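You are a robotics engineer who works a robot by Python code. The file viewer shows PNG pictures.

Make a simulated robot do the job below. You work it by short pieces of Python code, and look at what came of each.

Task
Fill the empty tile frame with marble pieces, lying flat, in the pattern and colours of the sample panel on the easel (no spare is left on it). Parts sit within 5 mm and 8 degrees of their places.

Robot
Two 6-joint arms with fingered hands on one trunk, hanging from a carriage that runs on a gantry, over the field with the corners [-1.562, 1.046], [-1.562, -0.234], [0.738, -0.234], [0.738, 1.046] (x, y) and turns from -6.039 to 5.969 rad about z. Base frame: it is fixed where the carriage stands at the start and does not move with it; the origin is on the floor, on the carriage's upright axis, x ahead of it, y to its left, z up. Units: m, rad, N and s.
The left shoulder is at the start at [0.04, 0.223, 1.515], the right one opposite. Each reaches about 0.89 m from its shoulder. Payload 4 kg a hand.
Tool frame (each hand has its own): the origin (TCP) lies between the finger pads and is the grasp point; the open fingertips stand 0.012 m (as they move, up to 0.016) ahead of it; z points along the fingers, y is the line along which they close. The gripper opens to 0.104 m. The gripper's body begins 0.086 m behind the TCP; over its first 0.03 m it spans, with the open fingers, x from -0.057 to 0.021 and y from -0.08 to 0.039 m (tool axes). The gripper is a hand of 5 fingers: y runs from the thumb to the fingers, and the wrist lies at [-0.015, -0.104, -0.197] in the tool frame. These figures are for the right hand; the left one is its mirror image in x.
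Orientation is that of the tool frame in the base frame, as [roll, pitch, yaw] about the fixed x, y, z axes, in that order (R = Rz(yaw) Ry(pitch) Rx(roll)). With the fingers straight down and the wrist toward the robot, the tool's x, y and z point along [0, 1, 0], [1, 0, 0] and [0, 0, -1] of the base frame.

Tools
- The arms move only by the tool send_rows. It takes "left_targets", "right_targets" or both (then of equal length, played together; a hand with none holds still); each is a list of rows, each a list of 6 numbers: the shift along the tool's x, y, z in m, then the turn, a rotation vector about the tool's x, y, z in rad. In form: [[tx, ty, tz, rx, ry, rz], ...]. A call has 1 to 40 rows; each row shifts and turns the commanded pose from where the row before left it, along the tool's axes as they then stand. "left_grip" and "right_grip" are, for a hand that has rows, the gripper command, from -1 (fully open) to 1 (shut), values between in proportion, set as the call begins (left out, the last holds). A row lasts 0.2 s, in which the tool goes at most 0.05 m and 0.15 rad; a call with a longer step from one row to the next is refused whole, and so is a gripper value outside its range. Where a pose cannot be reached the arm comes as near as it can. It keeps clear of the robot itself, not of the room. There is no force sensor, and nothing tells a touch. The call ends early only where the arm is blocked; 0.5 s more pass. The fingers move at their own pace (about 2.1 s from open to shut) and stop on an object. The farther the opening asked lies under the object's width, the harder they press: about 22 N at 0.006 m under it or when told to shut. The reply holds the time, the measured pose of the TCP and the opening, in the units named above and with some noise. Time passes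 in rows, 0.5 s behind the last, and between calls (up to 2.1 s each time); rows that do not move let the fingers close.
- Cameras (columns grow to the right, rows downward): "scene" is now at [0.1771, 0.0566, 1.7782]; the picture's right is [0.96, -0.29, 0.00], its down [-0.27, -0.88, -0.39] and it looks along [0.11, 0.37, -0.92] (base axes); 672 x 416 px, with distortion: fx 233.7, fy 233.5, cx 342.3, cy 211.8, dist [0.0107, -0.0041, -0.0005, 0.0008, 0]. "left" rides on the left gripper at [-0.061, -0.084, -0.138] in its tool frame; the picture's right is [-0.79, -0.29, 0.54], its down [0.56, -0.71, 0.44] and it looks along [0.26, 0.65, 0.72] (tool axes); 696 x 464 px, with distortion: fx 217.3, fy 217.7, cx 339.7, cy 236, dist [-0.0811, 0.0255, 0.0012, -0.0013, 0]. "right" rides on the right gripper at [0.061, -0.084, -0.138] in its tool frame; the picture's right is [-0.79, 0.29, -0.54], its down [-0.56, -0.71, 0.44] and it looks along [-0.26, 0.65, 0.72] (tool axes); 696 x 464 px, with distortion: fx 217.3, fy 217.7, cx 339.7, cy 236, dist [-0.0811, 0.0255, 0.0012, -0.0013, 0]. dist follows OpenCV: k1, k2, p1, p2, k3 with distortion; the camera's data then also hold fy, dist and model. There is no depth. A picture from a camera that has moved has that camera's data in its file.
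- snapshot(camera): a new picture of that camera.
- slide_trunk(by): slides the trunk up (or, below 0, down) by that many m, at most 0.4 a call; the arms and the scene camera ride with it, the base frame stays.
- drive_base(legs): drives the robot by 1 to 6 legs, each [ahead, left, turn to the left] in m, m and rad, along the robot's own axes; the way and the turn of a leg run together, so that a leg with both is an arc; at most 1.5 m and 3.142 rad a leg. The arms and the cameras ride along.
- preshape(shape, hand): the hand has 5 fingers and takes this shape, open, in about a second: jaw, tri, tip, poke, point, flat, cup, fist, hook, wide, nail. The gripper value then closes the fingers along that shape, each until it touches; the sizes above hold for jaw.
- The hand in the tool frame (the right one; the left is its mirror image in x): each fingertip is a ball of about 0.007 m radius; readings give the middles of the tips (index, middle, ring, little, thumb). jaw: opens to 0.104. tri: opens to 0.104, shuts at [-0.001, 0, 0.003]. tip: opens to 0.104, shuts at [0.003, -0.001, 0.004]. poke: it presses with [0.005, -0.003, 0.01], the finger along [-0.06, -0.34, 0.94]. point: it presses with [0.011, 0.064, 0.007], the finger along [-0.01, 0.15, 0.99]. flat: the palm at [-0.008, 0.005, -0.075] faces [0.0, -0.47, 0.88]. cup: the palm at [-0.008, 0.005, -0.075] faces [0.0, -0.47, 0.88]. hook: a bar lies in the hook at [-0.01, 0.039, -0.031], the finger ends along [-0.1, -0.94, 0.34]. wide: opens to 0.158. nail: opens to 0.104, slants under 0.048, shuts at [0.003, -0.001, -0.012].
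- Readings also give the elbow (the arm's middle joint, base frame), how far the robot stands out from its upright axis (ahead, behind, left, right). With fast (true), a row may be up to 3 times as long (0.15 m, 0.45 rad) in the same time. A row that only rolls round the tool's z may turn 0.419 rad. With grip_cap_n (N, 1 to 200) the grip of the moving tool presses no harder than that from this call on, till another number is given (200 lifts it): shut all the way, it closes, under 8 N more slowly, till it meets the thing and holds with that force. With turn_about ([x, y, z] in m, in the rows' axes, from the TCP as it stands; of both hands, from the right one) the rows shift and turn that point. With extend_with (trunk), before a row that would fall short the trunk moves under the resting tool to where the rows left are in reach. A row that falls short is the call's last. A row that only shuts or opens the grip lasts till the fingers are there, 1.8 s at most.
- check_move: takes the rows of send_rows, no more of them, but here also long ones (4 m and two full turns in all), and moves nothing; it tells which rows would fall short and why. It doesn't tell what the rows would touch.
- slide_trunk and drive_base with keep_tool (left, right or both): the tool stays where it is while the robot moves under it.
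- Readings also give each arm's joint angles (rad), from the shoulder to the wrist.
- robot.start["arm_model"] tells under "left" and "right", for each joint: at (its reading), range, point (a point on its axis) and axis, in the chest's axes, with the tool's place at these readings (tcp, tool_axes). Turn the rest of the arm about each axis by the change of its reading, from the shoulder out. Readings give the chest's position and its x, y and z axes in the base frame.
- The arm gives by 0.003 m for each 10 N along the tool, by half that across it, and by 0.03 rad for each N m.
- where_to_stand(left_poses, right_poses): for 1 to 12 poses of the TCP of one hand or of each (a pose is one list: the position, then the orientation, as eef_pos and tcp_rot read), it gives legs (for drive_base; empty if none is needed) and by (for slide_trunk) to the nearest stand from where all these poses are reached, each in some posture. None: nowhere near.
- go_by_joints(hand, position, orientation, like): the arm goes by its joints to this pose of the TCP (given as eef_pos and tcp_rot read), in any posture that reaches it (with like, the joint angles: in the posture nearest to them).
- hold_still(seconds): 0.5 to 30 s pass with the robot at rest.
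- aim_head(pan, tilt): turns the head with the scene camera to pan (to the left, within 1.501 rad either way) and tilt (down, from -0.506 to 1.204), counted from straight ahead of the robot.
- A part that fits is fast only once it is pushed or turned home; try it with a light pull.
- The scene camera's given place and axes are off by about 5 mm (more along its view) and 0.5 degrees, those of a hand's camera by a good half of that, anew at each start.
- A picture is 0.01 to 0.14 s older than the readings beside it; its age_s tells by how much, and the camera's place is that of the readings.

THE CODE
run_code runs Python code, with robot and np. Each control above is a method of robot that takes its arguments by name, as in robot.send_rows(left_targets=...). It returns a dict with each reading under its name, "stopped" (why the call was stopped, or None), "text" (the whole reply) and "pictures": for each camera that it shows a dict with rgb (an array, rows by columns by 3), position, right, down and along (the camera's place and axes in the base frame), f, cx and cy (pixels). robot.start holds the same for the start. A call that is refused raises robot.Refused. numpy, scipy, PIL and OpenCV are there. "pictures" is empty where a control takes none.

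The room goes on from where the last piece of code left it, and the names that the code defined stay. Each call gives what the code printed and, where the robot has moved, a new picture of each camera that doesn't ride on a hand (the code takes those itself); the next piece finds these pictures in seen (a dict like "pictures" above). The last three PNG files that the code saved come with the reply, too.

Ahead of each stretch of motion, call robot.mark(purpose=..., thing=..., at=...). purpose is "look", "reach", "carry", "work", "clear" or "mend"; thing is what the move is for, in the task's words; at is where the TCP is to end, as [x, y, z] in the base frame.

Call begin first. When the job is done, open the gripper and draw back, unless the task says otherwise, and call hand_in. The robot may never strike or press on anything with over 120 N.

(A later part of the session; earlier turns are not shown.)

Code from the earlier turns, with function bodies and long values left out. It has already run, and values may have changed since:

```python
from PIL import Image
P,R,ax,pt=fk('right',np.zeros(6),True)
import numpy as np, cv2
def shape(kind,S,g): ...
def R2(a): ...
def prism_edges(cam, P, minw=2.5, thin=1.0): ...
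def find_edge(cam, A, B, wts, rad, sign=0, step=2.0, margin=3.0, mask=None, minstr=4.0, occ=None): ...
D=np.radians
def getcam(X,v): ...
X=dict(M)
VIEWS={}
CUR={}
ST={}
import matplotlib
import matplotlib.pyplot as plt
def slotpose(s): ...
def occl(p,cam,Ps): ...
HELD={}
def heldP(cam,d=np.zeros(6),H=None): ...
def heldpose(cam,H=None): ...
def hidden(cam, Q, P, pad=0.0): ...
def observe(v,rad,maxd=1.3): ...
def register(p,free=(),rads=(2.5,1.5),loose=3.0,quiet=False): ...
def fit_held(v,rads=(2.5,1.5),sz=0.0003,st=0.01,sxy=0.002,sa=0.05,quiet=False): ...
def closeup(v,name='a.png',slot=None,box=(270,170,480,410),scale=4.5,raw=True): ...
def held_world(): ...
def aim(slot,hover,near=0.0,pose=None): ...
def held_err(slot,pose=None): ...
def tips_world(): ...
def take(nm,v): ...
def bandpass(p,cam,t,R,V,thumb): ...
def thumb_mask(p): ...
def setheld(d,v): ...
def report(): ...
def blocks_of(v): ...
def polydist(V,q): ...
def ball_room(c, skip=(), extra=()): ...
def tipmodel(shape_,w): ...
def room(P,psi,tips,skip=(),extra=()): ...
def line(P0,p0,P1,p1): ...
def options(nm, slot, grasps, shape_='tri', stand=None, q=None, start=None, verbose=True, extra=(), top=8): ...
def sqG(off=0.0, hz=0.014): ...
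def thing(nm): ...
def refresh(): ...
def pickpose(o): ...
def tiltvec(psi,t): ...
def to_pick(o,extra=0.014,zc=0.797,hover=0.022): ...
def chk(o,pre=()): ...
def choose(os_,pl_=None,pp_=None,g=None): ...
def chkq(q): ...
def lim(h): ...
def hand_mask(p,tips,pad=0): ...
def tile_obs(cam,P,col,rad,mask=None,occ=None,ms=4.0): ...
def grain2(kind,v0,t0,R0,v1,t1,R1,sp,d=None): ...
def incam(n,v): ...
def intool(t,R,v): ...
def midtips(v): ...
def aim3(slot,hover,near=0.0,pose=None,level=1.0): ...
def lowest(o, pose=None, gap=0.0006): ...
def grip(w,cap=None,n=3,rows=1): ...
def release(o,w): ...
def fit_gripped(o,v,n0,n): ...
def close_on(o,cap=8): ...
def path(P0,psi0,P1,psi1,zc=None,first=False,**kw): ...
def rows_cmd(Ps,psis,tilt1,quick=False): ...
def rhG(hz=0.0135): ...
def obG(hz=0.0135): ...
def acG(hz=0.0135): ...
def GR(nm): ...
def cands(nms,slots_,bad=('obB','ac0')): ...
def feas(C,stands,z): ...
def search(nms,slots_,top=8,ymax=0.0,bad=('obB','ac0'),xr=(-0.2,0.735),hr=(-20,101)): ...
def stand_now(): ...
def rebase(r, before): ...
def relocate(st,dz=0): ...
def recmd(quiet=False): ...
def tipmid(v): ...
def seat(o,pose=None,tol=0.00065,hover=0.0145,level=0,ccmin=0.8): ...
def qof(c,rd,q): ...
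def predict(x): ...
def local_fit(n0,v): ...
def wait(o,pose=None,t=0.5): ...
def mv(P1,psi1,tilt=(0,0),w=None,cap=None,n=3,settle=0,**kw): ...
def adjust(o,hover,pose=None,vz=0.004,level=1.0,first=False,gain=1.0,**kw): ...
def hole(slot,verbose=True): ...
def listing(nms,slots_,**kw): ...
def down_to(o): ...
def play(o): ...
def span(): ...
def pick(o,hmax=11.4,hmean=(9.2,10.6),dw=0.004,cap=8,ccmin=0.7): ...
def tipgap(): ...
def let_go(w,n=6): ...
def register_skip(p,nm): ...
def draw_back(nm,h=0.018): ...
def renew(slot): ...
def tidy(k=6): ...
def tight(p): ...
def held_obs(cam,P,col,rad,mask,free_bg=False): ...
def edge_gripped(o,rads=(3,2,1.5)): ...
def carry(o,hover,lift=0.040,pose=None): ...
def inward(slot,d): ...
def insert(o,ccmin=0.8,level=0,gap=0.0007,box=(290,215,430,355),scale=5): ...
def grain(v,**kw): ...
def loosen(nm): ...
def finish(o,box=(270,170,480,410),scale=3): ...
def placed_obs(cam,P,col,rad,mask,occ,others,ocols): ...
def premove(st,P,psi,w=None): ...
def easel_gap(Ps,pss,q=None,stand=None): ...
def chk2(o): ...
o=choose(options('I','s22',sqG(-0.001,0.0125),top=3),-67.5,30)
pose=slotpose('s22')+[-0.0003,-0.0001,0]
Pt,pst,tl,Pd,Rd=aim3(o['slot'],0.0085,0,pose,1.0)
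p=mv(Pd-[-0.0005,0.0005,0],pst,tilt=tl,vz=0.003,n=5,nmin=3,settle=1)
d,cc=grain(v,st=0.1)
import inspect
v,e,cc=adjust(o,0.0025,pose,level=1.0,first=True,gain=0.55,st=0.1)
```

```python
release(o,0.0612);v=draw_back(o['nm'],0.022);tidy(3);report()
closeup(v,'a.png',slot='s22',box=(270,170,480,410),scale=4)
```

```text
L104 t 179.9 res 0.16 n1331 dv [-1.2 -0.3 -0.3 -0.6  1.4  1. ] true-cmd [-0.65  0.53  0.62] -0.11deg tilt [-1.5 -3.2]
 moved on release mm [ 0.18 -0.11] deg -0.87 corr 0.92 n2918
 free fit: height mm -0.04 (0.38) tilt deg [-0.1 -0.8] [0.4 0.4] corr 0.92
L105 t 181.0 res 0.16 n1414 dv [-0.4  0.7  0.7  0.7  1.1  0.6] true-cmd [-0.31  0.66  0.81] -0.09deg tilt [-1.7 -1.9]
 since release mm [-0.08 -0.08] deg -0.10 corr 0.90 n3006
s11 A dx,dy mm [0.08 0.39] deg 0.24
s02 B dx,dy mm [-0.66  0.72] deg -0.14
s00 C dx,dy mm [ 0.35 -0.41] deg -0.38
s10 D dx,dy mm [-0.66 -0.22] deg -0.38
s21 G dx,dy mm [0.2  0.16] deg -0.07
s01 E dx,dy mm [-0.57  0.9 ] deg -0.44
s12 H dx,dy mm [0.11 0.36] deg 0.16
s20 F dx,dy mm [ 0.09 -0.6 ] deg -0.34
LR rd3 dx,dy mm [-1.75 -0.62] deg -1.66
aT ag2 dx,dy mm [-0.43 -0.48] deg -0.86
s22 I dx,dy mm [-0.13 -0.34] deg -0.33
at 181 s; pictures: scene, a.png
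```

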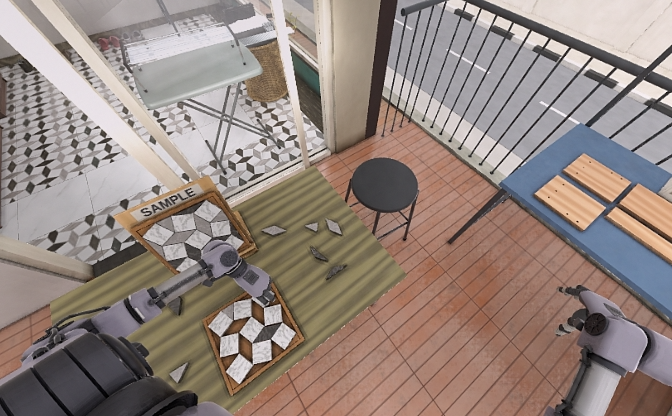

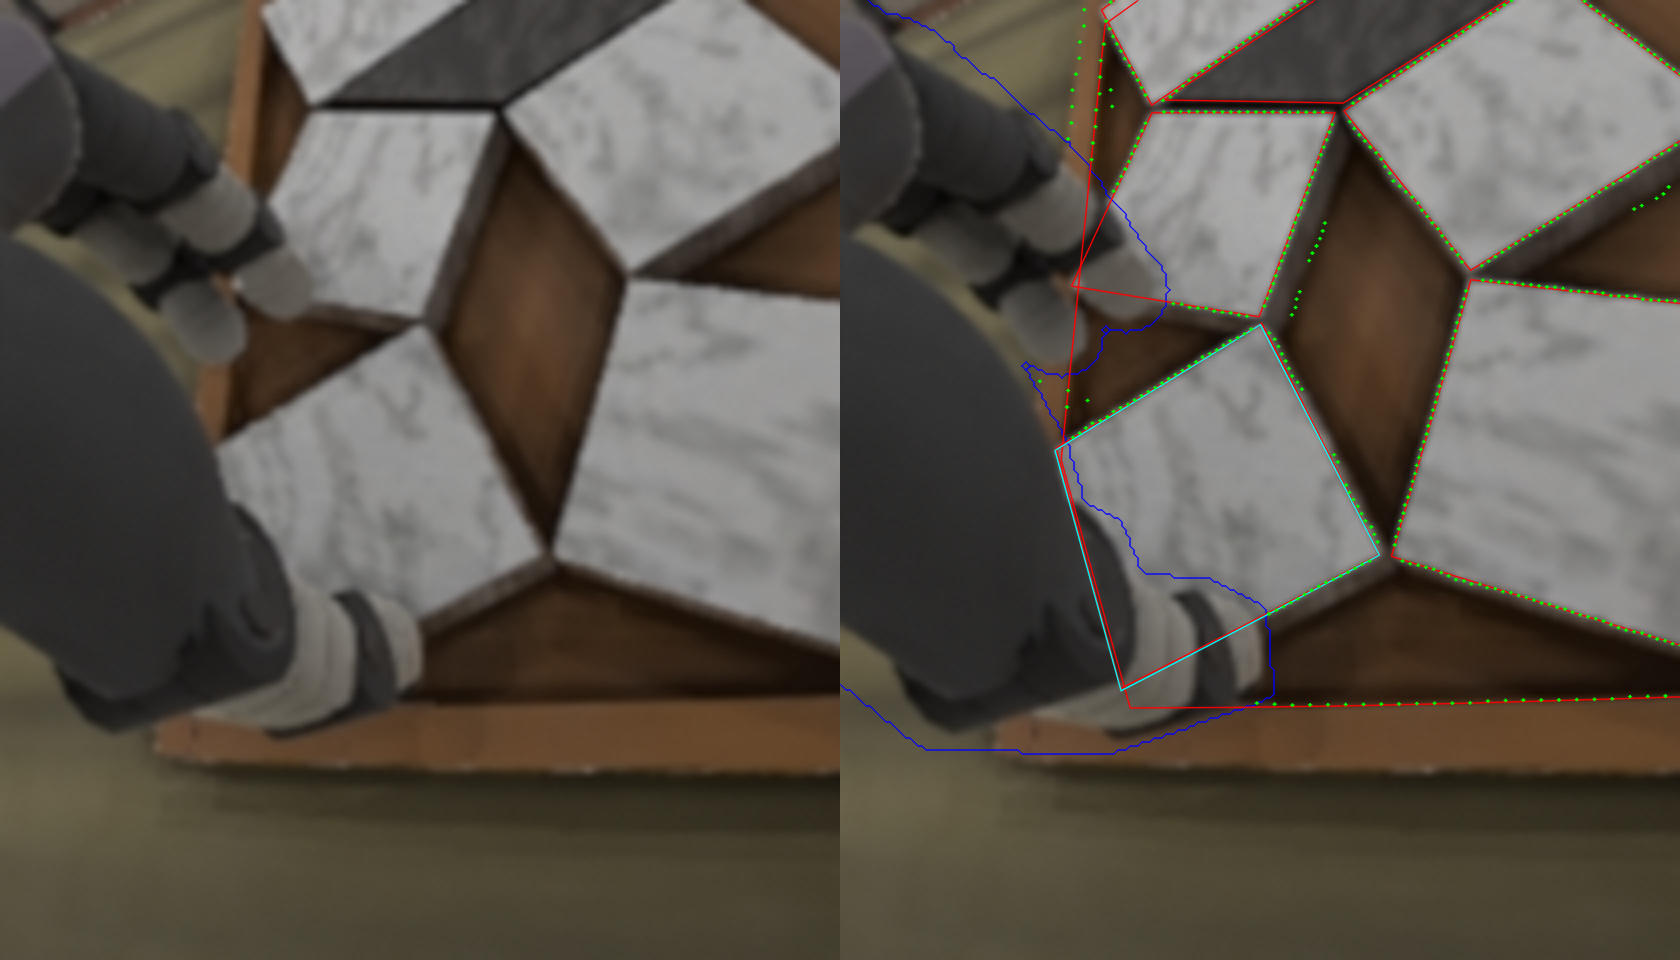

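```python
recmd()
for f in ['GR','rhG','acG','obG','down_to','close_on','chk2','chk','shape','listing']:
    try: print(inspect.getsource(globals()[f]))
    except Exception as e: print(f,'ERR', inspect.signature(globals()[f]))
print(obG(0.0135));print(rhG(0.0135));print(acG(0.0135))
print(shape('ob',X['S'],X['g']),shape('ac',X['S'],X['g']),shape('rh',X['S'],X['g']))
for nm,s in (('od3','oR'),('rg3','UR'),('ag3','aR'),('od2','oT')):
    print(nm,s);options(nm,s,GR(nm),top=6)
    hole(s)
```

```text
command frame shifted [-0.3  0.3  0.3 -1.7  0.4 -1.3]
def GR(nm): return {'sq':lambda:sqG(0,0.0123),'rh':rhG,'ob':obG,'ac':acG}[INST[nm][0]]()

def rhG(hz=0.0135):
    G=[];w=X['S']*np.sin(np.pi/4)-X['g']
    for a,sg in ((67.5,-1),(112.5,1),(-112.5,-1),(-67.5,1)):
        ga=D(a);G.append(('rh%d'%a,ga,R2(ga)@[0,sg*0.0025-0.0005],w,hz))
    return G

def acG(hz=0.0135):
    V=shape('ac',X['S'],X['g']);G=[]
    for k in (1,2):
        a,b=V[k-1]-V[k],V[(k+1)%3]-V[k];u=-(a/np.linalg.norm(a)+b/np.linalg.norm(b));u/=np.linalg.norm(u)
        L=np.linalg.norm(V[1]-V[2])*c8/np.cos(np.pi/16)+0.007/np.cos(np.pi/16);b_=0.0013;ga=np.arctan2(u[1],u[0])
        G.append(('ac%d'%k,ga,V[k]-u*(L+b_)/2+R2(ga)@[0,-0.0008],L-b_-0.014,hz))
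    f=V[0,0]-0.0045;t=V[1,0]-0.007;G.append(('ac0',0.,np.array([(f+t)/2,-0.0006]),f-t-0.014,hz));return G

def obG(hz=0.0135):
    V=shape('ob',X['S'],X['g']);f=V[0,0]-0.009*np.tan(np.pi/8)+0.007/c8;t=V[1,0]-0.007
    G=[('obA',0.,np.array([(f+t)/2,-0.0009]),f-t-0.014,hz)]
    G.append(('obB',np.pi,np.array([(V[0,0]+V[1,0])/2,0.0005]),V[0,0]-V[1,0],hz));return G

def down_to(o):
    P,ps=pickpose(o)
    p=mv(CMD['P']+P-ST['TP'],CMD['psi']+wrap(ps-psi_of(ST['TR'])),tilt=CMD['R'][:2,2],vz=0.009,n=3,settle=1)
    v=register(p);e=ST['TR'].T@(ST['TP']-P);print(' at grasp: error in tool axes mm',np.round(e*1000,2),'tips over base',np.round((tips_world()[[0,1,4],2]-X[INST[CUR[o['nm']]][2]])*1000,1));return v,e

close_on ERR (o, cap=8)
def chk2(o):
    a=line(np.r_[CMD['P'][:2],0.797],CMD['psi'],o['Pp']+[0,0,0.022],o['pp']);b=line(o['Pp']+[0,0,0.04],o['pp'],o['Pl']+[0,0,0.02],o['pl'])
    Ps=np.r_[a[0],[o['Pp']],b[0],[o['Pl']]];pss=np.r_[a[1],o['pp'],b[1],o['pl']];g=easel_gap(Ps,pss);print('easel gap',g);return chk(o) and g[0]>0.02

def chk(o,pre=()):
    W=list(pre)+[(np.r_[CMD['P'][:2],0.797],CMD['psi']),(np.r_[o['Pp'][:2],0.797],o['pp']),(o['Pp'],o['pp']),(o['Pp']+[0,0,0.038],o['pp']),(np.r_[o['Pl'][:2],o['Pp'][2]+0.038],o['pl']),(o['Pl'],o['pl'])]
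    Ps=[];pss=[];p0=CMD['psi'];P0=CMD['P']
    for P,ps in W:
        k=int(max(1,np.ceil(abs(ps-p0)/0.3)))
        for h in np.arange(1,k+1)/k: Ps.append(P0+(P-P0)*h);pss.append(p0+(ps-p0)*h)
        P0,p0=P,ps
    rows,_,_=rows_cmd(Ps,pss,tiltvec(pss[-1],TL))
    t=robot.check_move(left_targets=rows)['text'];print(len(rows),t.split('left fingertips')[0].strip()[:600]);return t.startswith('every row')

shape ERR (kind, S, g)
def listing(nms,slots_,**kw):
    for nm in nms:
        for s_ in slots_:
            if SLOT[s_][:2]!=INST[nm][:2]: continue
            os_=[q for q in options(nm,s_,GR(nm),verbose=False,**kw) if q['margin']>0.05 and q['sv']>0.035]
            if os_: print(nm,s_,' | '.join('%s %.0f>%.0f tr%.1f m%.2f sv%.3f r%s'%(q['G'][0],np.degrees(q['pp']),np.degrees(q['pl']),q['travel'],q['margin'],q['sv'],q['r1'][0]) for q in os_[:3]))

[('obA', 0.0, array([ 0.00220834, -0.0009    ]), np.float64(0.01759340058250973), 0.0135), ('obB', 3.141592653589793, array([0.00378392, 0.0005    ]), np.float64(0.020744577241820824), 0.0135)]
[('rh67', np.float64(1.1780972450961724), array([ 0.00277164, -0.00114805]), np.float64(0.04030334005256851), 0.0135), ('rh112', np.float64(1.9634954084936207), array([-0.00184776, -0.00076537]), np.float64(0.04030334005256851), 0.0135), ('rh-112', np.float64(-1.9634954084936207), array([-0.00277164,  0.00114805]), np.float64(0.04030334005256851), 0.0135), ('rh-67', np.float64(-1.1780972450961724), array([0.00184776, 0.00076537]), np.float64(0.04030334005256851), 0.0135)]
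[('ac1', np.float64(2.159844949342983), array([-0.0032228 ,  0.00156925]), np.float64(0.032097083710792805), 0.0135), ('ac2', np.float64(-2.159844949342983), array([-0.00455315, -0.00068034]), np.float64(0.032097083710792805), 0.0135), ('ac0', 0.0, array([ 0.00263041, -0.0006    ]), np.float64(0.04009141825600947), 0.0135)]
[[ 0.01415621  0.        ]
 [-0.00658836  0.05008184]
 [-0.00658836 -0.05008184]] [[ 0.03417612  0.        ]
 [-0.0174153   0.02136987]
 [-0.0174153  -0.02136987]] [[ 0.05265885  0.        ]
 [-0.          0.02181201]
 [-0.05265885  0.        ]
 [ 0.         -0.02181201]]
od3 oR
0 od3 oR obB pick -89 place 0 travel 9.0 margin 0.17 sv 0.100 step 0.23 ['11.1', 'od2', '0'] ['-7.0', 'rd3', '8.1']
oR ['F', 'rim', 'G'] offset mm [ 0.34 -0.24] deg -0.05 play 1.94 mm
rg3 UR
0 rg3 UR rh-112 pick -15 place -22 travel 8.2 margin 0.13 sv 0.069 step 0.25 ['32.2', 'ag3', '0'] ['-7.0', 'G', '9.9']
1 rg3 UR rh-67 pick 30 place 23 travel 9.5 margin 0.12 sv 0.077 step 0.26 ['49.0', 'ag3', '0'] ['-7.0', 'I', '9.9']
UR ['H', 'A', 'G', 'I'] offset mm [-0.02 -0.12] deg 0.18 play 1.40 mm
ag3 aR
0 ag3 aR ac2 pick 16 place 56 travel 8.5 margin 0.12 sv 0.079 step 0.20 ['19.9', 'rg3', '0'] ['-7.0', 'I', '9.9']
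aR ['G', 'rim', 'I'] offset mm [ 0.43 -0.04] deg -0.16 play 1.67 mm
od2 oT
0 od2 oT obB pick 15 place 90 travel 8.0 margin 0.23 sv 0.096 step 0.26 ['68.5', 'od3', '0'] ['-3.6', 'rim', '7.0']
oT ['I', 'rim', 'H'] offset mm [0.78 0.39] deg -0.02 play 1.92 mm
at 181 s; pictures: none, as the robot has not moved
```

```python
o=choose(options('od3','oR',GR('od3'),verbose=False),0,-89)
assert chk2(o)
v,ok=to_pick(o);o['vh']=v;print(ok)
closeup(v,'a.png',box=(250,150,500,410),scale=3.3)
```

```text
easel gap (np.float64(0.114), 5)
12 every row is in reach
L106 t 183.3 res 0.16 n330 dv [-0.4  0.2 -0.7 -2.6  3.3 -0.1] true-cmd [ 0.22 -0.5  -0.22] -0.20deg tilt [-3.2 -5. ]
 piece vs map mm [-0.83 -0.6 ] deg -0.32 points 57 res 0.10
True
at 183 s; pictures: scene, a.png
```

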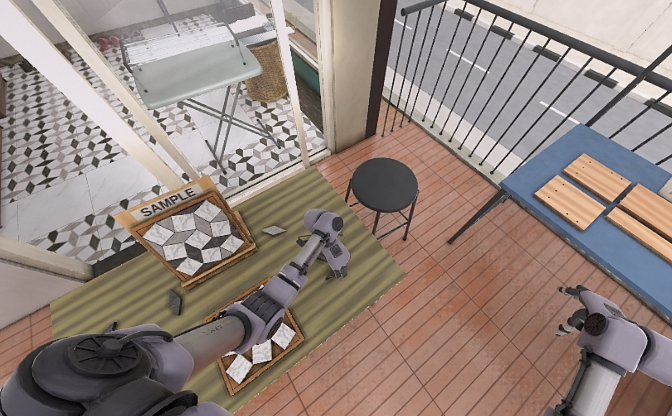

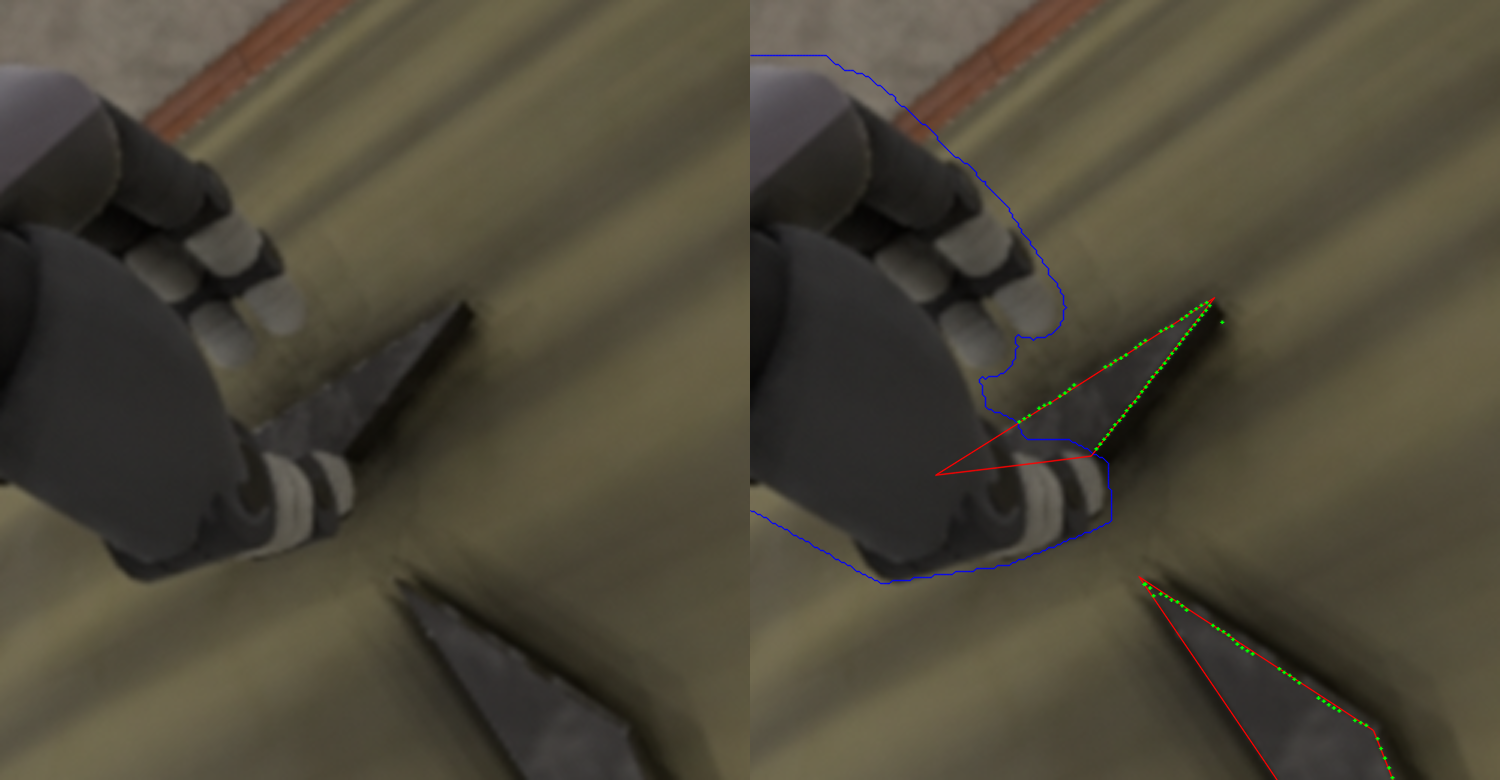

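```python
def tips_in_piece(nm):
    n=CUR[nm];T=tips_world()[[0,1,4]];q=(T[:,:2]-[X[n+'x'],X[n+'y']])@R2(X[n+'a'])
    print('tips in piece frame mm (index, middle, thumb)',np.round(np.c_[q,T[:,2]-X['zt']]*1000,1).tolist())
tips_in_piece('od3')
v,e=down_to(o);tips_in_piece('od3');print(ST['rd']['left_fingertips'])
closeup(v,'a.png',box=(250,150,500,410),scale=3.3)
```

```text
tips in piece frame mm (index, middle, thumb) [[-22.0, 8.7, 32.0], [-20.7, -9.6, 31.4], [28.1, -0.3, 31.5]]
L107 t 184.3 res 0.18 n273 dv [ 0.2  0.5 -0.6  0.4  1.8 -0.6] true-cmd [-0.82 -0.52 -0.43] -0.29deg tilt [-4.2 -2.1]
 at grasp: error in tool axes mm [-1.06  0.06 -0.04] tips over base [10.5  9.9 10.1]
tips in piece frame mm (index, middle, thumb) [[-21.6, 10.1, 10.5], [-20.4, -8.2, 9.9], [28.5, 1.1, 10.1]]
[[-0.0085, 0.0253, 0.0036], [0.0098, 0.024, 0.0041], [0.0264, -0.0069, -0.055], [0.0425, -0.0104, -0.062], [0.0004, -0.0248, 0.003]]
at 184 s; pictures: scene, a.png
```

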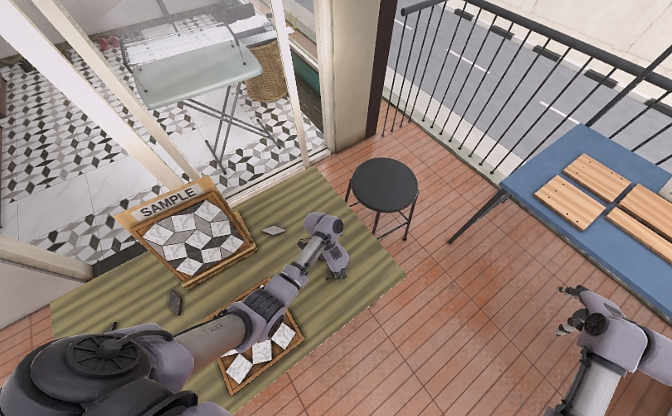

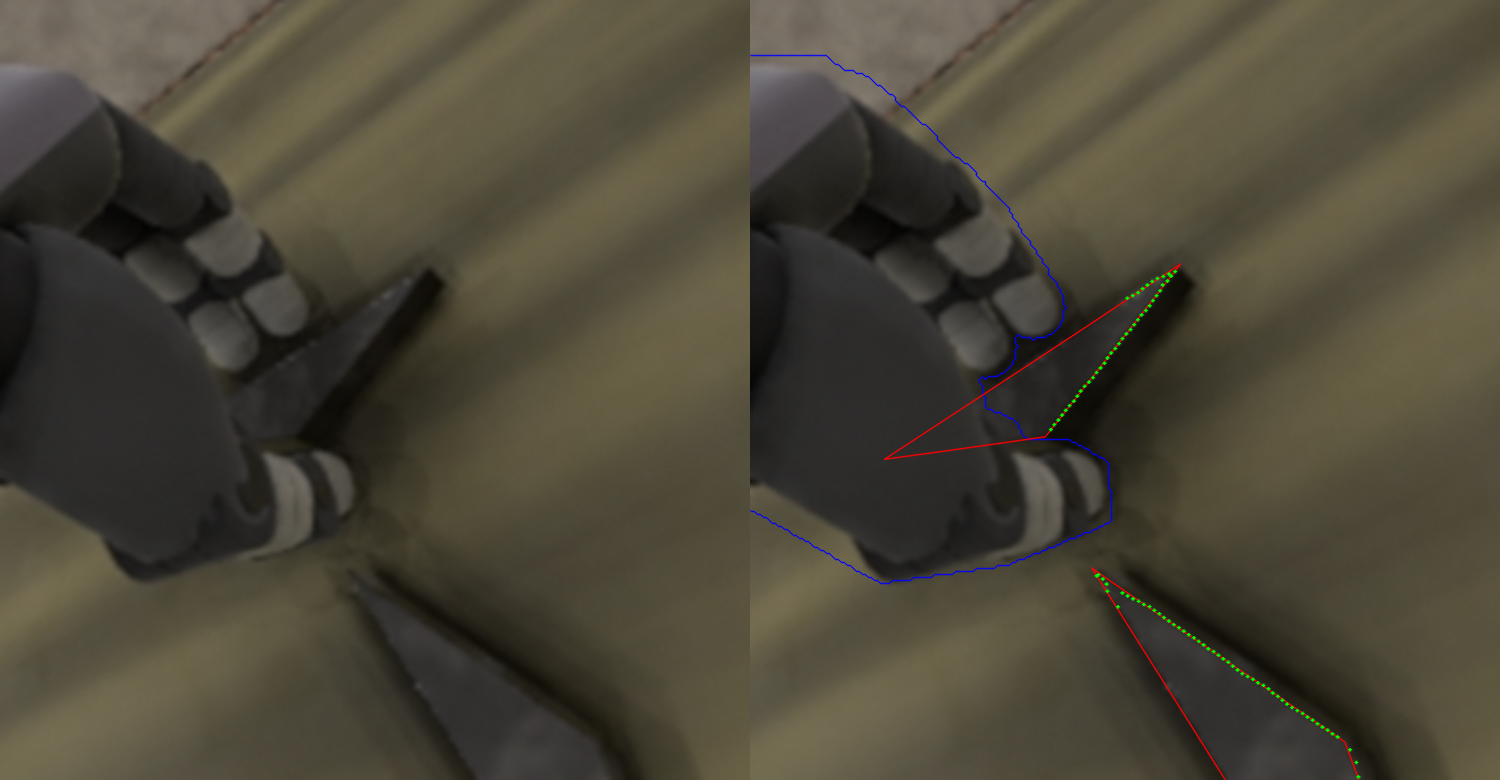

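```python
v=close_on(o,5);closeup(v,'a.png',scale=3.3);print(' span less nominal %.1f'%((span()-0.014-o['G'][3])*1000),o['cc']);tips_in_piece('od3') if CUR['od3'] else None
print(ST['rd']['left_fingertips'])
```

```text
L108 t 186.1 res 0.19 n222 dv [ 0.   0.3 -1.   1.1 -0.1 -1. ] true-cmd [-0.41 -0.34 -0.23] -0.30deg tilt [-1.8 -1.1]
 w 0.0138 tips [[-0.0076, 0.0144, 0.0051], [0.0101, 0.0155, 0.0042], [0.0008, -0.0168, 0.0022]] over base [ 8.9  9.8 11.2]
 moved by grip (grain) mm [0.28 1.39] deg -0.09 corr 0.75 n468 sd [ 0.3   0.23 25.27]
 span less nominal -3.0 0.7514401032370011
[[-0.0076, 0.0144, 0.0051], [0.0101, 0.0155, 0.0042], [0.0255, -0.0078, -0.0617], [0.0422, -0.0084, -0.067], [0.0008, -0.0168, 0.0022]]
at 186 s; pictures: scene, a.png
```

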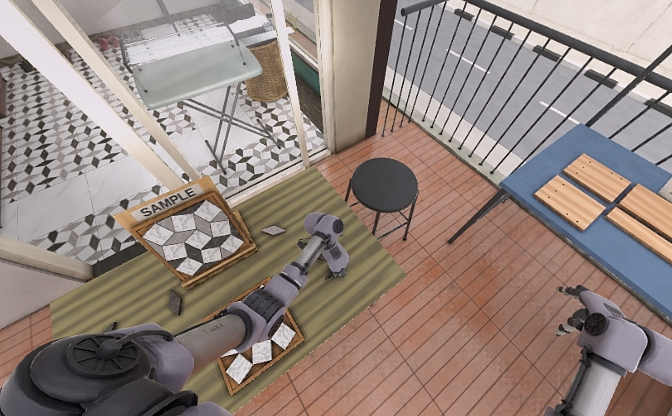

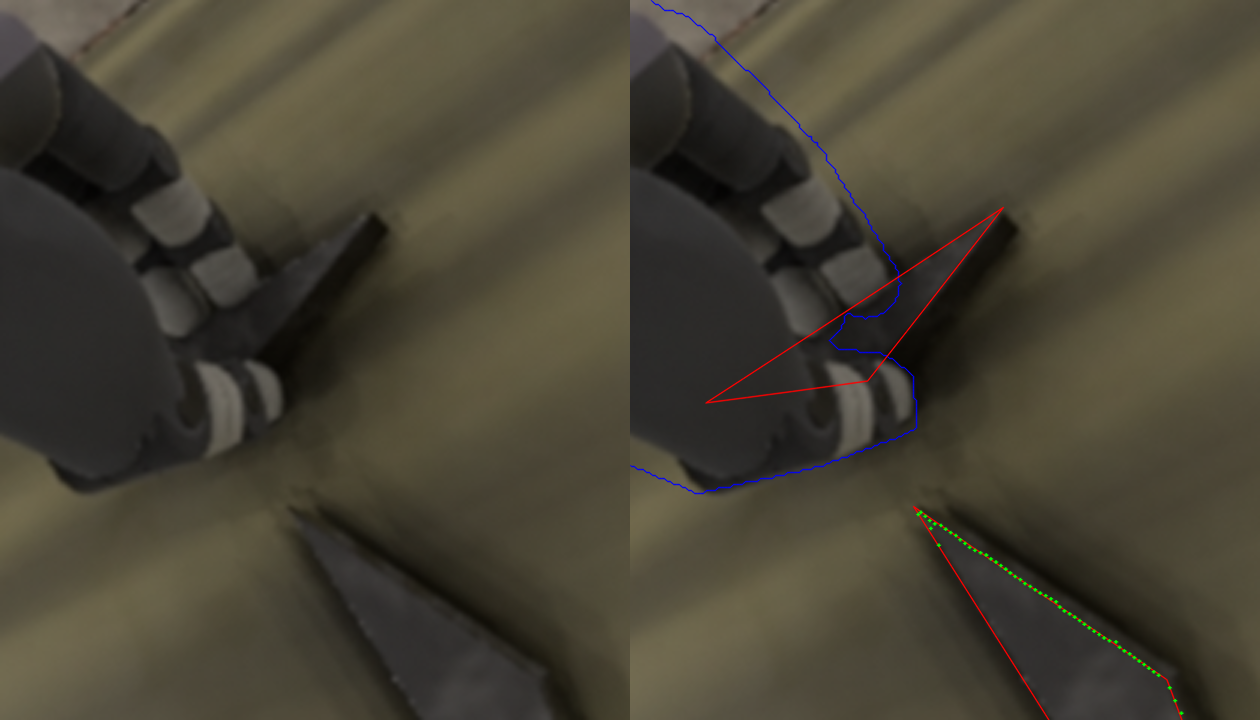

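```python
edge_gripped(o)
v=o['vg']
def heldplot(v,name='a.png',box=(290,215,430,355),scale=6,slot=None):
    closeup(v,name,slot=slot,box=box,scale=scale)
heldplot(v)
n=o['n'];T=tips_world()[[0,1,4]];q=(T[:,:2]-[X[n+'x'],X[n+'y']])@R2(X[n+'a']);print(np.round(q*1000,1))
print(len(VIEWS[v]['hobs']['w']))
```

```text
moved by grip (edges) mm [-0.17  1.11] deg -1.22 res 0.20 n54 sd [0.39 0.27 6.64]
[[-11.9   8.4]
 [-12.6  -9.3]
 [ 19.5   0.6]]
54
at 186 s; pictures: a.png
```

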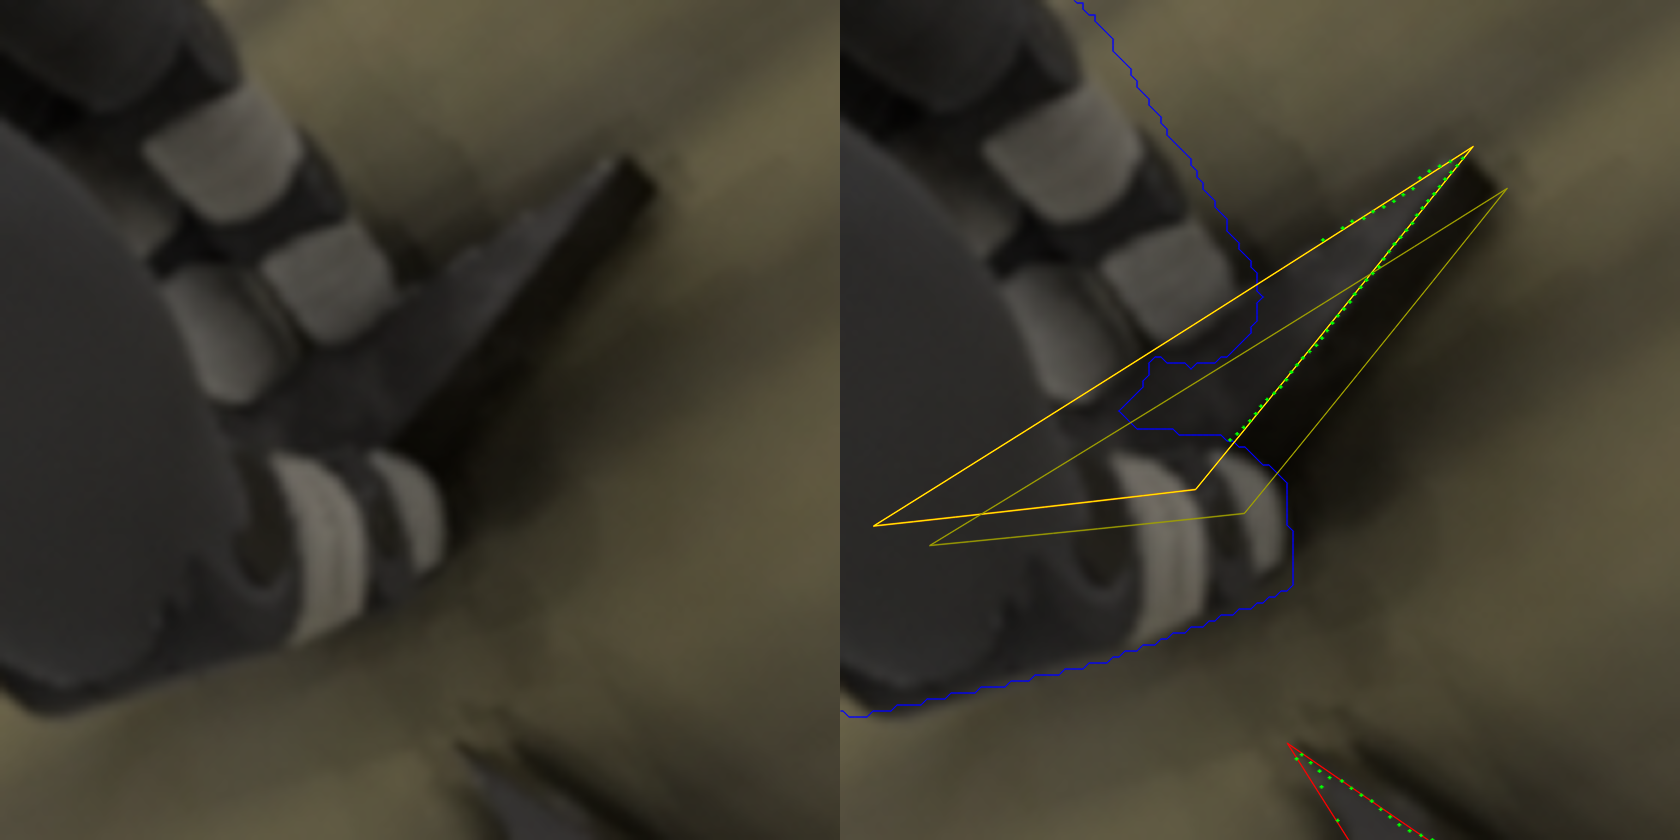

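```python
o['pose']=inward(o['slot'],0.0006)
v,e,cc=carry(o,0.0155,pose=o['pose']);print(play(o))
closeup(v,'a.png',slot=o['slot'],box=(280,205,440,365),scale=5)
```

```text
L109 t 190.2 res 0.13 n689 dv [ 1.9  0.6 -1.6 -0.8  0.1 -0.5] true-cmd [ 0.99 -0.01  0.56] 0.15deg tilt [ 1.9 -3.5]
 grain: tips moved [0. 0. 0.] rest mm [ 0.19 -0.06 -0.08] deg [-0.5  -0.81 -1.35] corr 0.91 n485 sd [ 0.3  0.2  0.3 20.  23.4 15.8]
 +edges: rest mm [ 0.21 -0.07 -0.11] deg [-0.73 -1.54 -1.44] res 0.37 n49 sd [ 0.2  0.2  0.3 18.7 22.1 13.5]
 held vs oR dx,dy mm [0.95 0.52] deg -0.99 bottom corners over floor [16.7 15.6 16.6]
0.0008007409328519022
at 190 s; pictures: scene, a.png
```

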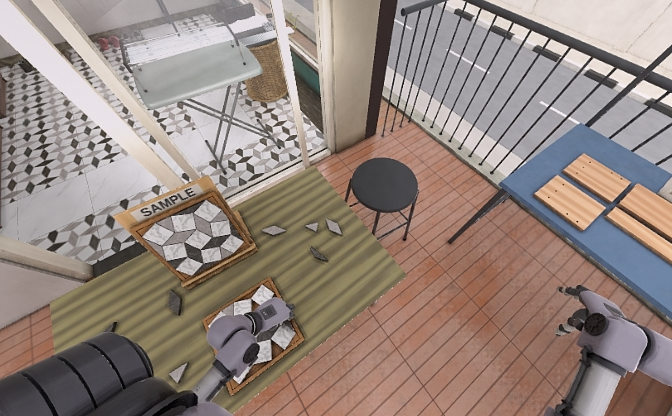

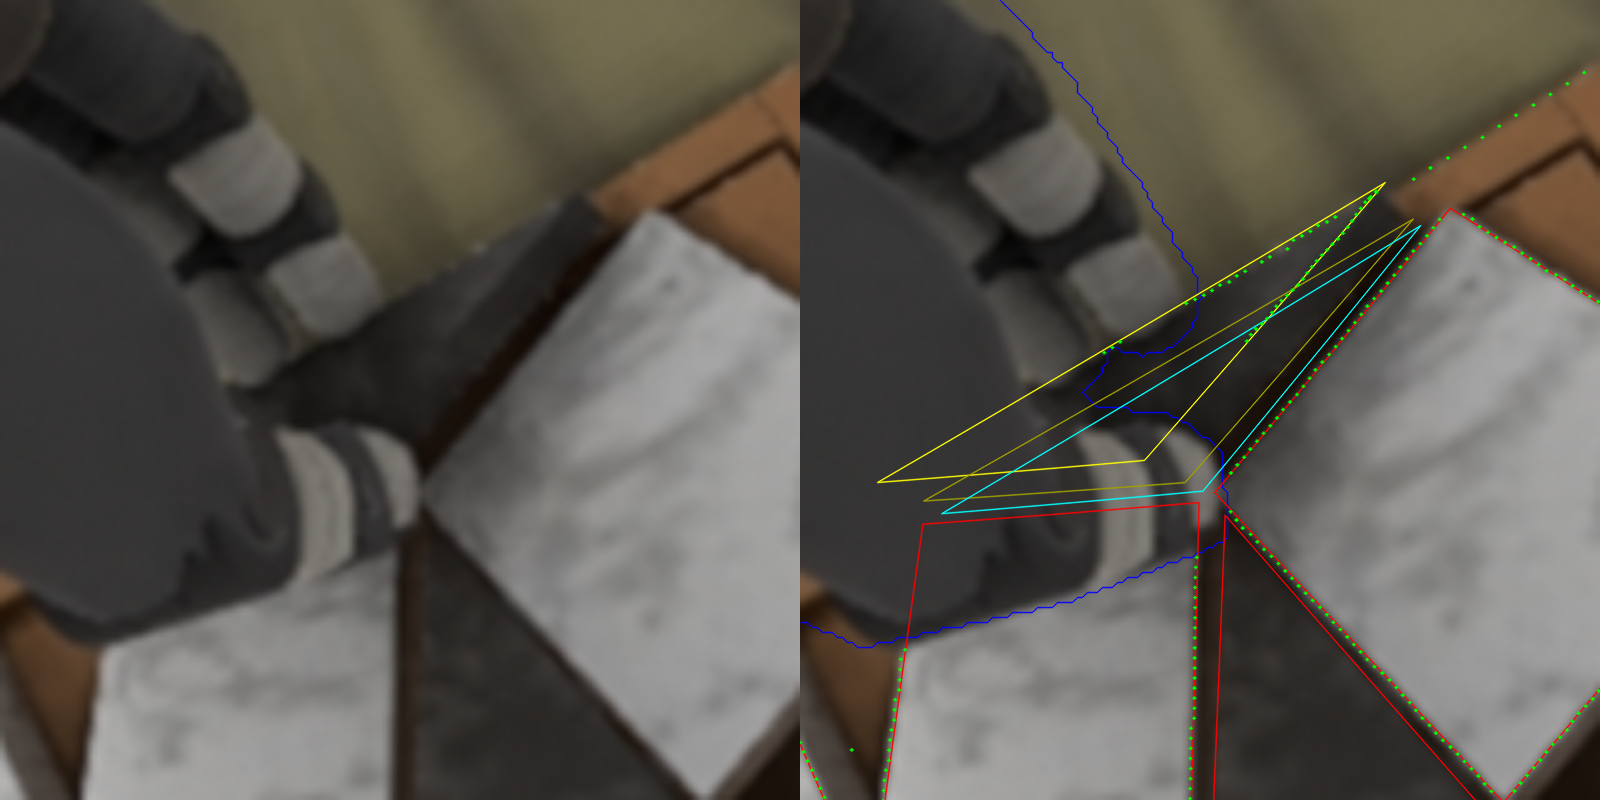

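```python
print(ST['rd']['left_fingertips'])
print(VIEWS['L108'].keys())
def crop2(vs,box,scale,name,gain=2.2):
    ims=[]
    for v_ in vs:
        im=VIEWS[v_]['rgb'] if 'rgb' in VIEWS[v_] else VIEWS[v_]['pic']['rgb']
        c=im[box[1]:box[3],box[0]:box[2]].astype(float)*gain
        ims.append(cv2.resize(np.clip(c,0,255).astype(np.uint8),None,fx=scale,fy=scale,interpolation=cv2.INTER_CUBIC))
    Image.fromarray(np.hstack(ims)).save(name)
try: crop2(['L108','L109'],(320,230,410,310),9,'a.png')
except Exception as e: print(e)
```

```text
[[-0.0076, 0.0144, 0.0051], [0.0101, 0.0155, 0.0042], [0.0268, -0.0051, -0.0643], [0.0432, -0.0084, -0.0689], [0.0008, -0.0168, 0.0022]]
dict_keys(['position', 'right', 'down', 'along', 'f', 'cx', 'cy', 'fy', 'dist', 'model', 'age_s', 'rgb', 'f32', 'rd', 'mask', 'cmd', 'rows', 'low', 'skip', 'inst', 'R0', 'feat', 'obs', 'held', 'hobs'])
at 190 s; pictures: a.png
```

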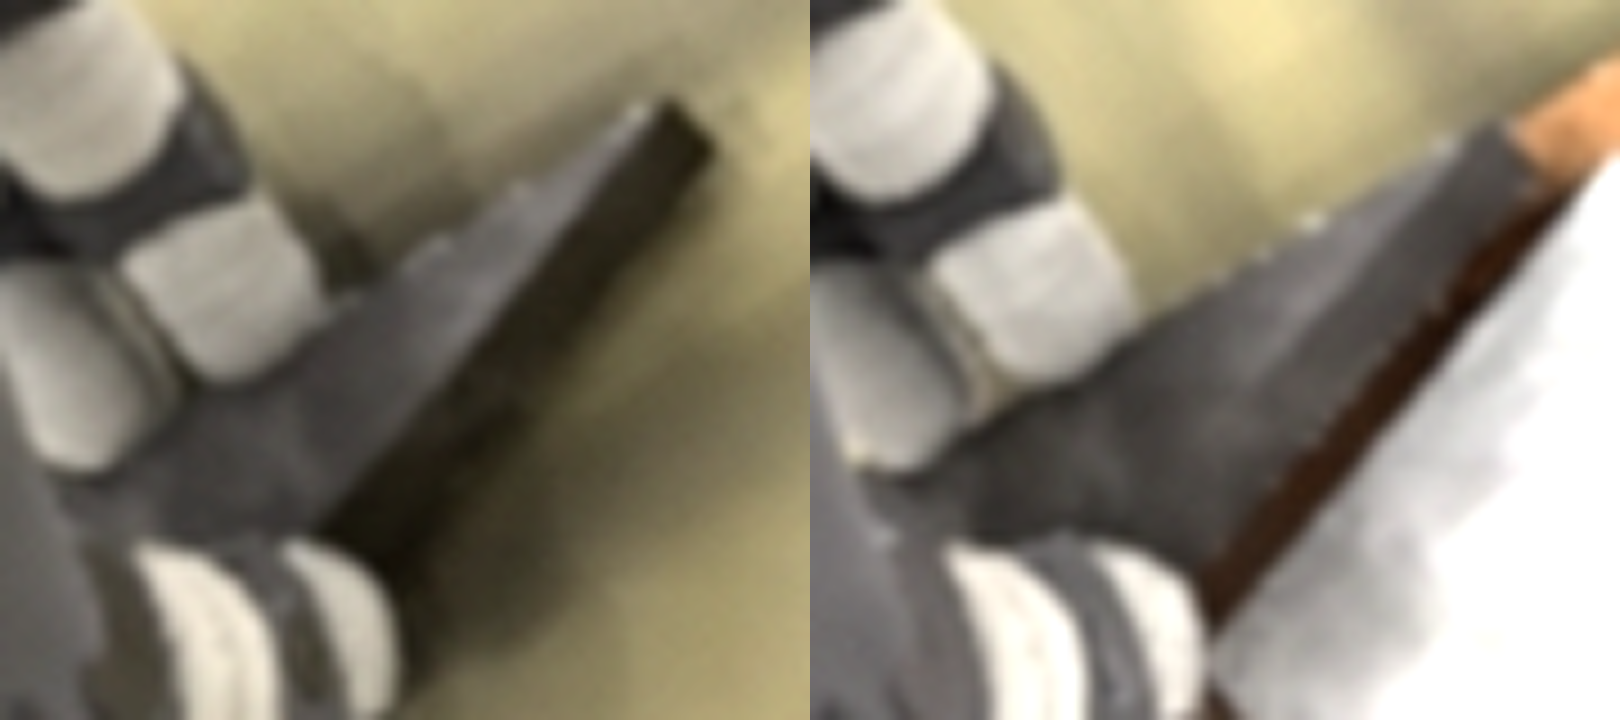

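```python
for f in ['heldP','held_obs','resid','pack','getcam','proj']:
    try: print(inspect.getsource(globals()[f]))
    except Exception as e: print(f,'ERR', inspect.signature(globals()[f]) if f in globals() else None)
v0,t0,R0=HELD['ref'];cam=getcam(X,'L109');Hd=dict(HELD,t=t0,R=R0)
P0=heldP(cam,np.zeros(6),Hd);print(P0,type(cam), cam.keys() if isinstance(cam,dict) else '')
```

```text
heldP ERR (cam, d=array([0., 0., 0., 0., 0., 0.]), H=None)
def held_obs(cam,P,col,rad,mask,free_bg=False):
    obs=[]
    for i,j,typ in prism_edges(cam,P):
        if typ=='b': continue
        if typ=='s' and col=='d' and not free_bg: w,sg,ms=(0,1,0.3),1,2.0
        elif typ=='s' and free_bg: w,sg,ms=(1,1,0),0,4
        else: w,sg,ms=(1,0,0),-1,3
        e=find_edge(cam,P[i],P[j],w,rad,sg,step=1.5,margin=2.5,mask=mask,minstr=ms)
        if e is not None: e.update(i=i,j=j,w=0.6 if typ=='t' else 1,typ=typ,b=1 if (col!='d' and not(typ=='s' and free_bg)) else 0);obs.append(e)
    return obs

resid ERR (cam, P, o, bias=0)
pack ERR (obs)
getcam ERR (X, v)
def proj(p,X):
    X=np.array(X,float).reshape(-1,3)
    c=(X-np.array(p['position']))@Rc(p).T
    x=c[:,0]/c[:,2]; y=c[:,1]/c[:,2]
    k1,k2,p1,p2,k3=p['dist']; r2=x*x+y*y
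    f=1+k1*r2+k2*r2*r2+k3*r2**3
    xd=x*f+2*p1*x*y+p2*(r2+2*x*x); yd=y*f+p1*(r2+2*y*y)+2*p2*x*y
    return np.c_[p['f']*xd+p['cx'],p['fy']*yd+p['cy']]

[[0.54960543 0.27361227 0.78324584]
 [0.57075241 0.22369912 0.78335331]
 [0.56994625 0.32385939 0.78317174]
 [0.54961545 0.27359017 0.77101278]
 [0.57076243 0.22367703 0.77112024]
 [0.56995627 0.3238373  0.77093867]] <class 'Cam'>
at 190 s; pictures: none, as the robot has not moved
```

```python
print([a for a in dir(cam) if not a.startswith('__')])
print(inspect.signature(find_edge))
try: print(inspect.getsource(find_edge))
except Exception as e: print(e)
print(prism_edges(cam,P0))
```

```text
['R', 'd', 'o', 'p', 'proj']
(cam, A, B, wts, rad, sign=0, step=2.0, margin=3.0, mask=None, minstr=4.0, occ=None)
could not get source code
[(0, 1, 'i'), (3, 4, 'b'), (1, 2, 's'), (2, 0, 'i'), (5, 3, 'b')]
at 190 s; pictures: none, as the robot has not moved
```

```python
pj=lambda d:cam.proj(heldP(cam,d,Hd))
U0=pj(np.zeros(6));print(np.round(U0,1))
for k,nm in enumerate(['x','y','z','rx','ry','rz']):
    d=np.zeros(6);d[k]=0.001 if k<3 else D(1);print(nm,np.round((pj(d)-U0)[[2,5,0,3]],2).tolist())
def prof(v_,A,B,ts,rad=6):
    im=VIEWS[v_]['rgb'].astype(float);n=np.array([-(B-A)[1],(B-A)[0]]);n/=np.linalg.norm(n);s=np.arange(-rad,rad+.01,0.5);out=[]
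    from scipy.ndimage import map_coordinates as mc
    for t0_,t1_ in ts:
        Q=A[None,None]+np.linspace(t0_,t1_,12)[:,None,None]*(B-A)+s[None,:,None]*n
        out.append(np.stack([mc(im[...,c],[Q[...,1],Q[...,0]],order=1).mean(0) for c in range(3)],-1))
    return s,np.array(out),n
import matplotlib;matplotlib.use('Agg');import matplotlib.pyplot as plt
fig,ax=plt.subplots(2,3,figsize=(16,9))
for r,(A_,B_) in enumerate(((U0[2],U0[1]),(U0[5],U0[3]))):
    ts=[(0.04,0.14),(0.14,0.24),(0.24,0.36)] if r==0 else [(0.08,0.3),(0.3,0.55),(0.55,0.8)]
    for v_,ls in (('L108','-'),('L109','--')):
        s,pr,n=prof(v_,A_,B_,ts)
        for k in range(3):
            for c,col in enumerate('rgb'): ax[r,k].plot(s,pr[k,:,c],col+ls)
            ax[r,k].grid(True);ax[r,k].set_title('%s n=%s'%(ts[k],np.round(n,2)))
plt.savefig('a.png');plt.close()
```

```text
[[348.8 296.1]
 [395.  238.9]
 [295.1 302.2]
 [356.9 300.1]
 [400.7 245.9]
 [304.5 305.4]]
x [[0.16, 1.04], [0.18, 1.0], [0.4, 1.19], [0.41, 1.14]]
y [[0.85, -0.53], [0.82, -0.5], [1.09, -0.64], [1.05, -0.6]]
z [[-0.8, -0.28], [-0.73, -0.25], [-0.7, -0.35], [-0.63, -0.31]]
rx [[0.7, 0.24], [0.82, 0.11], [0.0, 0.0], [0.22, -0.13]]
ry [[-0.09, -0.03], [-0.12, -0.24], [0.17, 0.08], [0.07, -0.17]]
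rz [[0.05, 0.97], [0.07, 0.93], [0.27, -0.16], [0.26, -0.15]]
Traceback (most recent call last):
  File "code106", line 12, in <module>
    import matplotlib;matplotlib.use('Agg');import matplotlib.pyplot as plt
    ^^^^^^^^^^^^^^^^^
ModuleNotFoundError: No module named 'matplotlib'
at 190 s; pictures: none, as the robot has not moved
```

```python
for k,nm in enumerate(['x','y','z','rx','ry','rz']):
    d=np.zeros(6);d[k]=0.001 if k<3 else D(1);print(nm,np.round((pj(d)-U0)[[1,4]],2).tolist())
np.set_printoptions(linewidth=220)
for r,(A_,B_) in enumerate(((U0[1],U0[2]),(U0[4],U0[3]))):
    ts=[(0.04,0.14),(0.14,0.24),(0.24,0.34)] if r==0 else [(0.08,0.3),(0.3,0.55),(0.55,0.8)]
    for k in range(3):
        for v_ in ('L108','L109'):
            s,pr,n=prof(v_,A_,B_,ts,4)
            print(r,k,v_,np.round(n,2),'G',np.round(pr[k,:,1]).astype(int),'B',np.round(pr[k,:,2]).astype(int))
print(s)
```

```text
x [[0.58, 0.97], [0.57, 0.94]]
y [[1.15, -0.74], [1.1, -0.69]]
z [[-0.49, -0.6], [-0.44, -0.54]]
rx [[-0.44, -0.52], [-0.16, -0.62]]
ry [[-0.06, -0.07], [-0.17, -0.26]]
rz [[-0.65, -0.75], [-0.63, -0.73]]
0 0 L108 [-0.53 -0.84] G [33 37 41 45 49 52 54 55 54 53 51 50 50 51 52 54 56] B [30 34 38 42 46 48 50 49 47 45 42 40 40 40 42 43 44]
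0 0 L109 [-0.53 -0.84] G [60 64 68 70 72 73 73 73 74 74 75 76 77 78 80 81 82] B [56 58 59 59 59 58 57 56 56 56 56 57 57 58 59 60 61]
0 1 L108 [-0.53 -0.84] G [52 52 52 52 52 51 50 48 46 45 44 44 44 45 46 48 49] B [50 50 50 50 49 48 46 43 40 38 36 35 35 36 37 38 39]
0 1 L109 [-0.53 -0.84] G [59 62 66 70 73 74 75 75 75 75 76 77 78 79 81 82 84] B [55 56 58 59 60 59 58 57 56 55 56 56 57 58 59 61 61]
0 2 L108 [-0.53 -0.84] G [41 41 41 41 41 41 41 39 35 33 31 30 30 31 32 33 34] B [40 39 39 39 39 39 38 35 31 28 25 24 23 24 25 25 26]
0 2 L109 [-0.53 -0.84] G [46 47 50 54 57 59 61 62 62 63 63 64 65 66 67 67 68] B [43 44 45 47 48 49 48 48 48 47 48 48 48 49 50 50 51]
1 0 L108 [-0.78 -0.63] G [47 45 42 39 36 34 32 29 27 24 21 18 17 16 17 17 17] B [33 31 29 26 24 23 21 19 18 15 13 11 10 10 11 11 12]
1 0 L109 [-0.78 -0.63] G [13 14 16 19 22 25 27 29 30 30 30 31 32 32 33 33 34] B [ 7  8 11 14 18 21 24 26 27 28 29 29 30 30 31 31 32]
1 1 L108 [-0.78 -0.63] G [37 35 33 31 29 27 25 23 22 20 18 17 17 17 17 17 17] B [26 24 23 21 19 18 16 15 14 13 12 11 11 11 11 11 11]
1 1 L109 [-0.78 -0.63] G [12 13 14 17 20 25 29 33 34 35 35 35 35 35 36 36 36] B [ 7  8  9 12 16 21 26 30 31 32 33 33 33 33 34 34 34]
1 2 L108 [-0.78 -0.63] G [23 22 21 19 18 16 15 14 13 13 12 12 13 13 14 14 15] B [16 15 13 12 11 10  9  8  8  8  7  7  8  8  9  9 10]
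1 2 L109 [-0.78 -0.63] G [15 15 15 16 18 20 23 26 28 30 31 32 32 33 34 34 35] B [ 9  9 10 11 13 16 19 23 26 27 29 30 30 31 32 32 33]
[-4.  -3.5 -3.  -2.5 -2.  -1.5 -1.  -0.5  0.   0.5  1.   1.5  2.   2.5  3.   3.5  4. ]
at 190 s; pictures: none, as the robot has not moved
```

```python
insert(o,box=(280,205,440,365))
```

```text
held vs oR dx,dy mm [0.95 0.52] deg -0.99 bottom corners over floor [16.7 15.6 16.6]
 play 0.80
L110 t 190.8 res 0.13 n652 dv [ 0.7 -0.2  1.2  1.5  0.3  0.5] true-cmd [ 0.19  0.13 -0.28] -0.25deg tilt [ 0.7 -3.4]
 grain: tips moved [0. 0. 0.] rest mm [ 0.14 -0.06 -0.08] deg [-0.49 -0.64 -1.5 ] corr 0.91 n480 sd [ 0.3  0.2  0.3 20.9 23.5 16.8]
 +edges: rest mm [ 0.15 -0.08 -0.11] deg [-0.74 -1.37 -1.65] res 0.41 n51 sd [ 0.2  0.2  0.3 19.2 22.2 13.7]
 held vs oR dx,dy mm [-0.57  0.21] deg -0.76 bottom corners over floor [13.5 12.4 13.5]
 play 0.59
L111 t 191.7 res 0.14 n649 dv [ 0.4  0.4 -1.   0.7  0.5  1.6] true-cmd [ 0.9  -0.22  0.04] 0.13deg tilt [ 1.2 -3.9]
 grain: tips moved [0. 0. 0.] rest mm [ 0.26  0.   -0.09] deg [-0.31 -0.77 -1.3 ] corr 0.90 n481 sd [ 0.3  0.2  0.3 21.  23.7 17.1]
 +edges: rest mm [ 0.28 -0.01 -0.13] deg [-0.55 -1.52 -1.43] res 0.39 n51 sd [ 0.3  0.2  0.3 19.4 22.1 13.9]
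 held vs oR dx,dy mm [ 0.47 -0.41] deg 0.49 bottom corners over floor [14.7 13.8 14.5]
 play 1.63
L112 t 192.6 res 0.14 n651 dv [-0.8  1.1  0.4  0.8  0.7  1.7] true-cmd [ 0.66  0.05 -0.3 ] -0.07deg tilt [ 0.6 -3.7]
 grain: tips moved [0. 0. 0.] rest mm [ 0.09 -0.04 -0.05] deg [-0.44 -0.58 -1.69] corr 0.91 n480 sd [ 0.3  0.2  0.3 20.9 23.4 16.6]
 +edges: rest mm [ 0.06 -0.04 -0.06] deg [-0.74 -0.77 -1.95] res 0.20 n54 sd [ 0.2  0.2  0.3 19.2 21.4 13.6]
 held vs oR dx,dy mm [0.24 0.21] deg -0.57 bottom corners over floor [8.9 8.1 9.1]
 play 1.54 tip gap 1.00
at 193 s; pictures: scene, b.png
```

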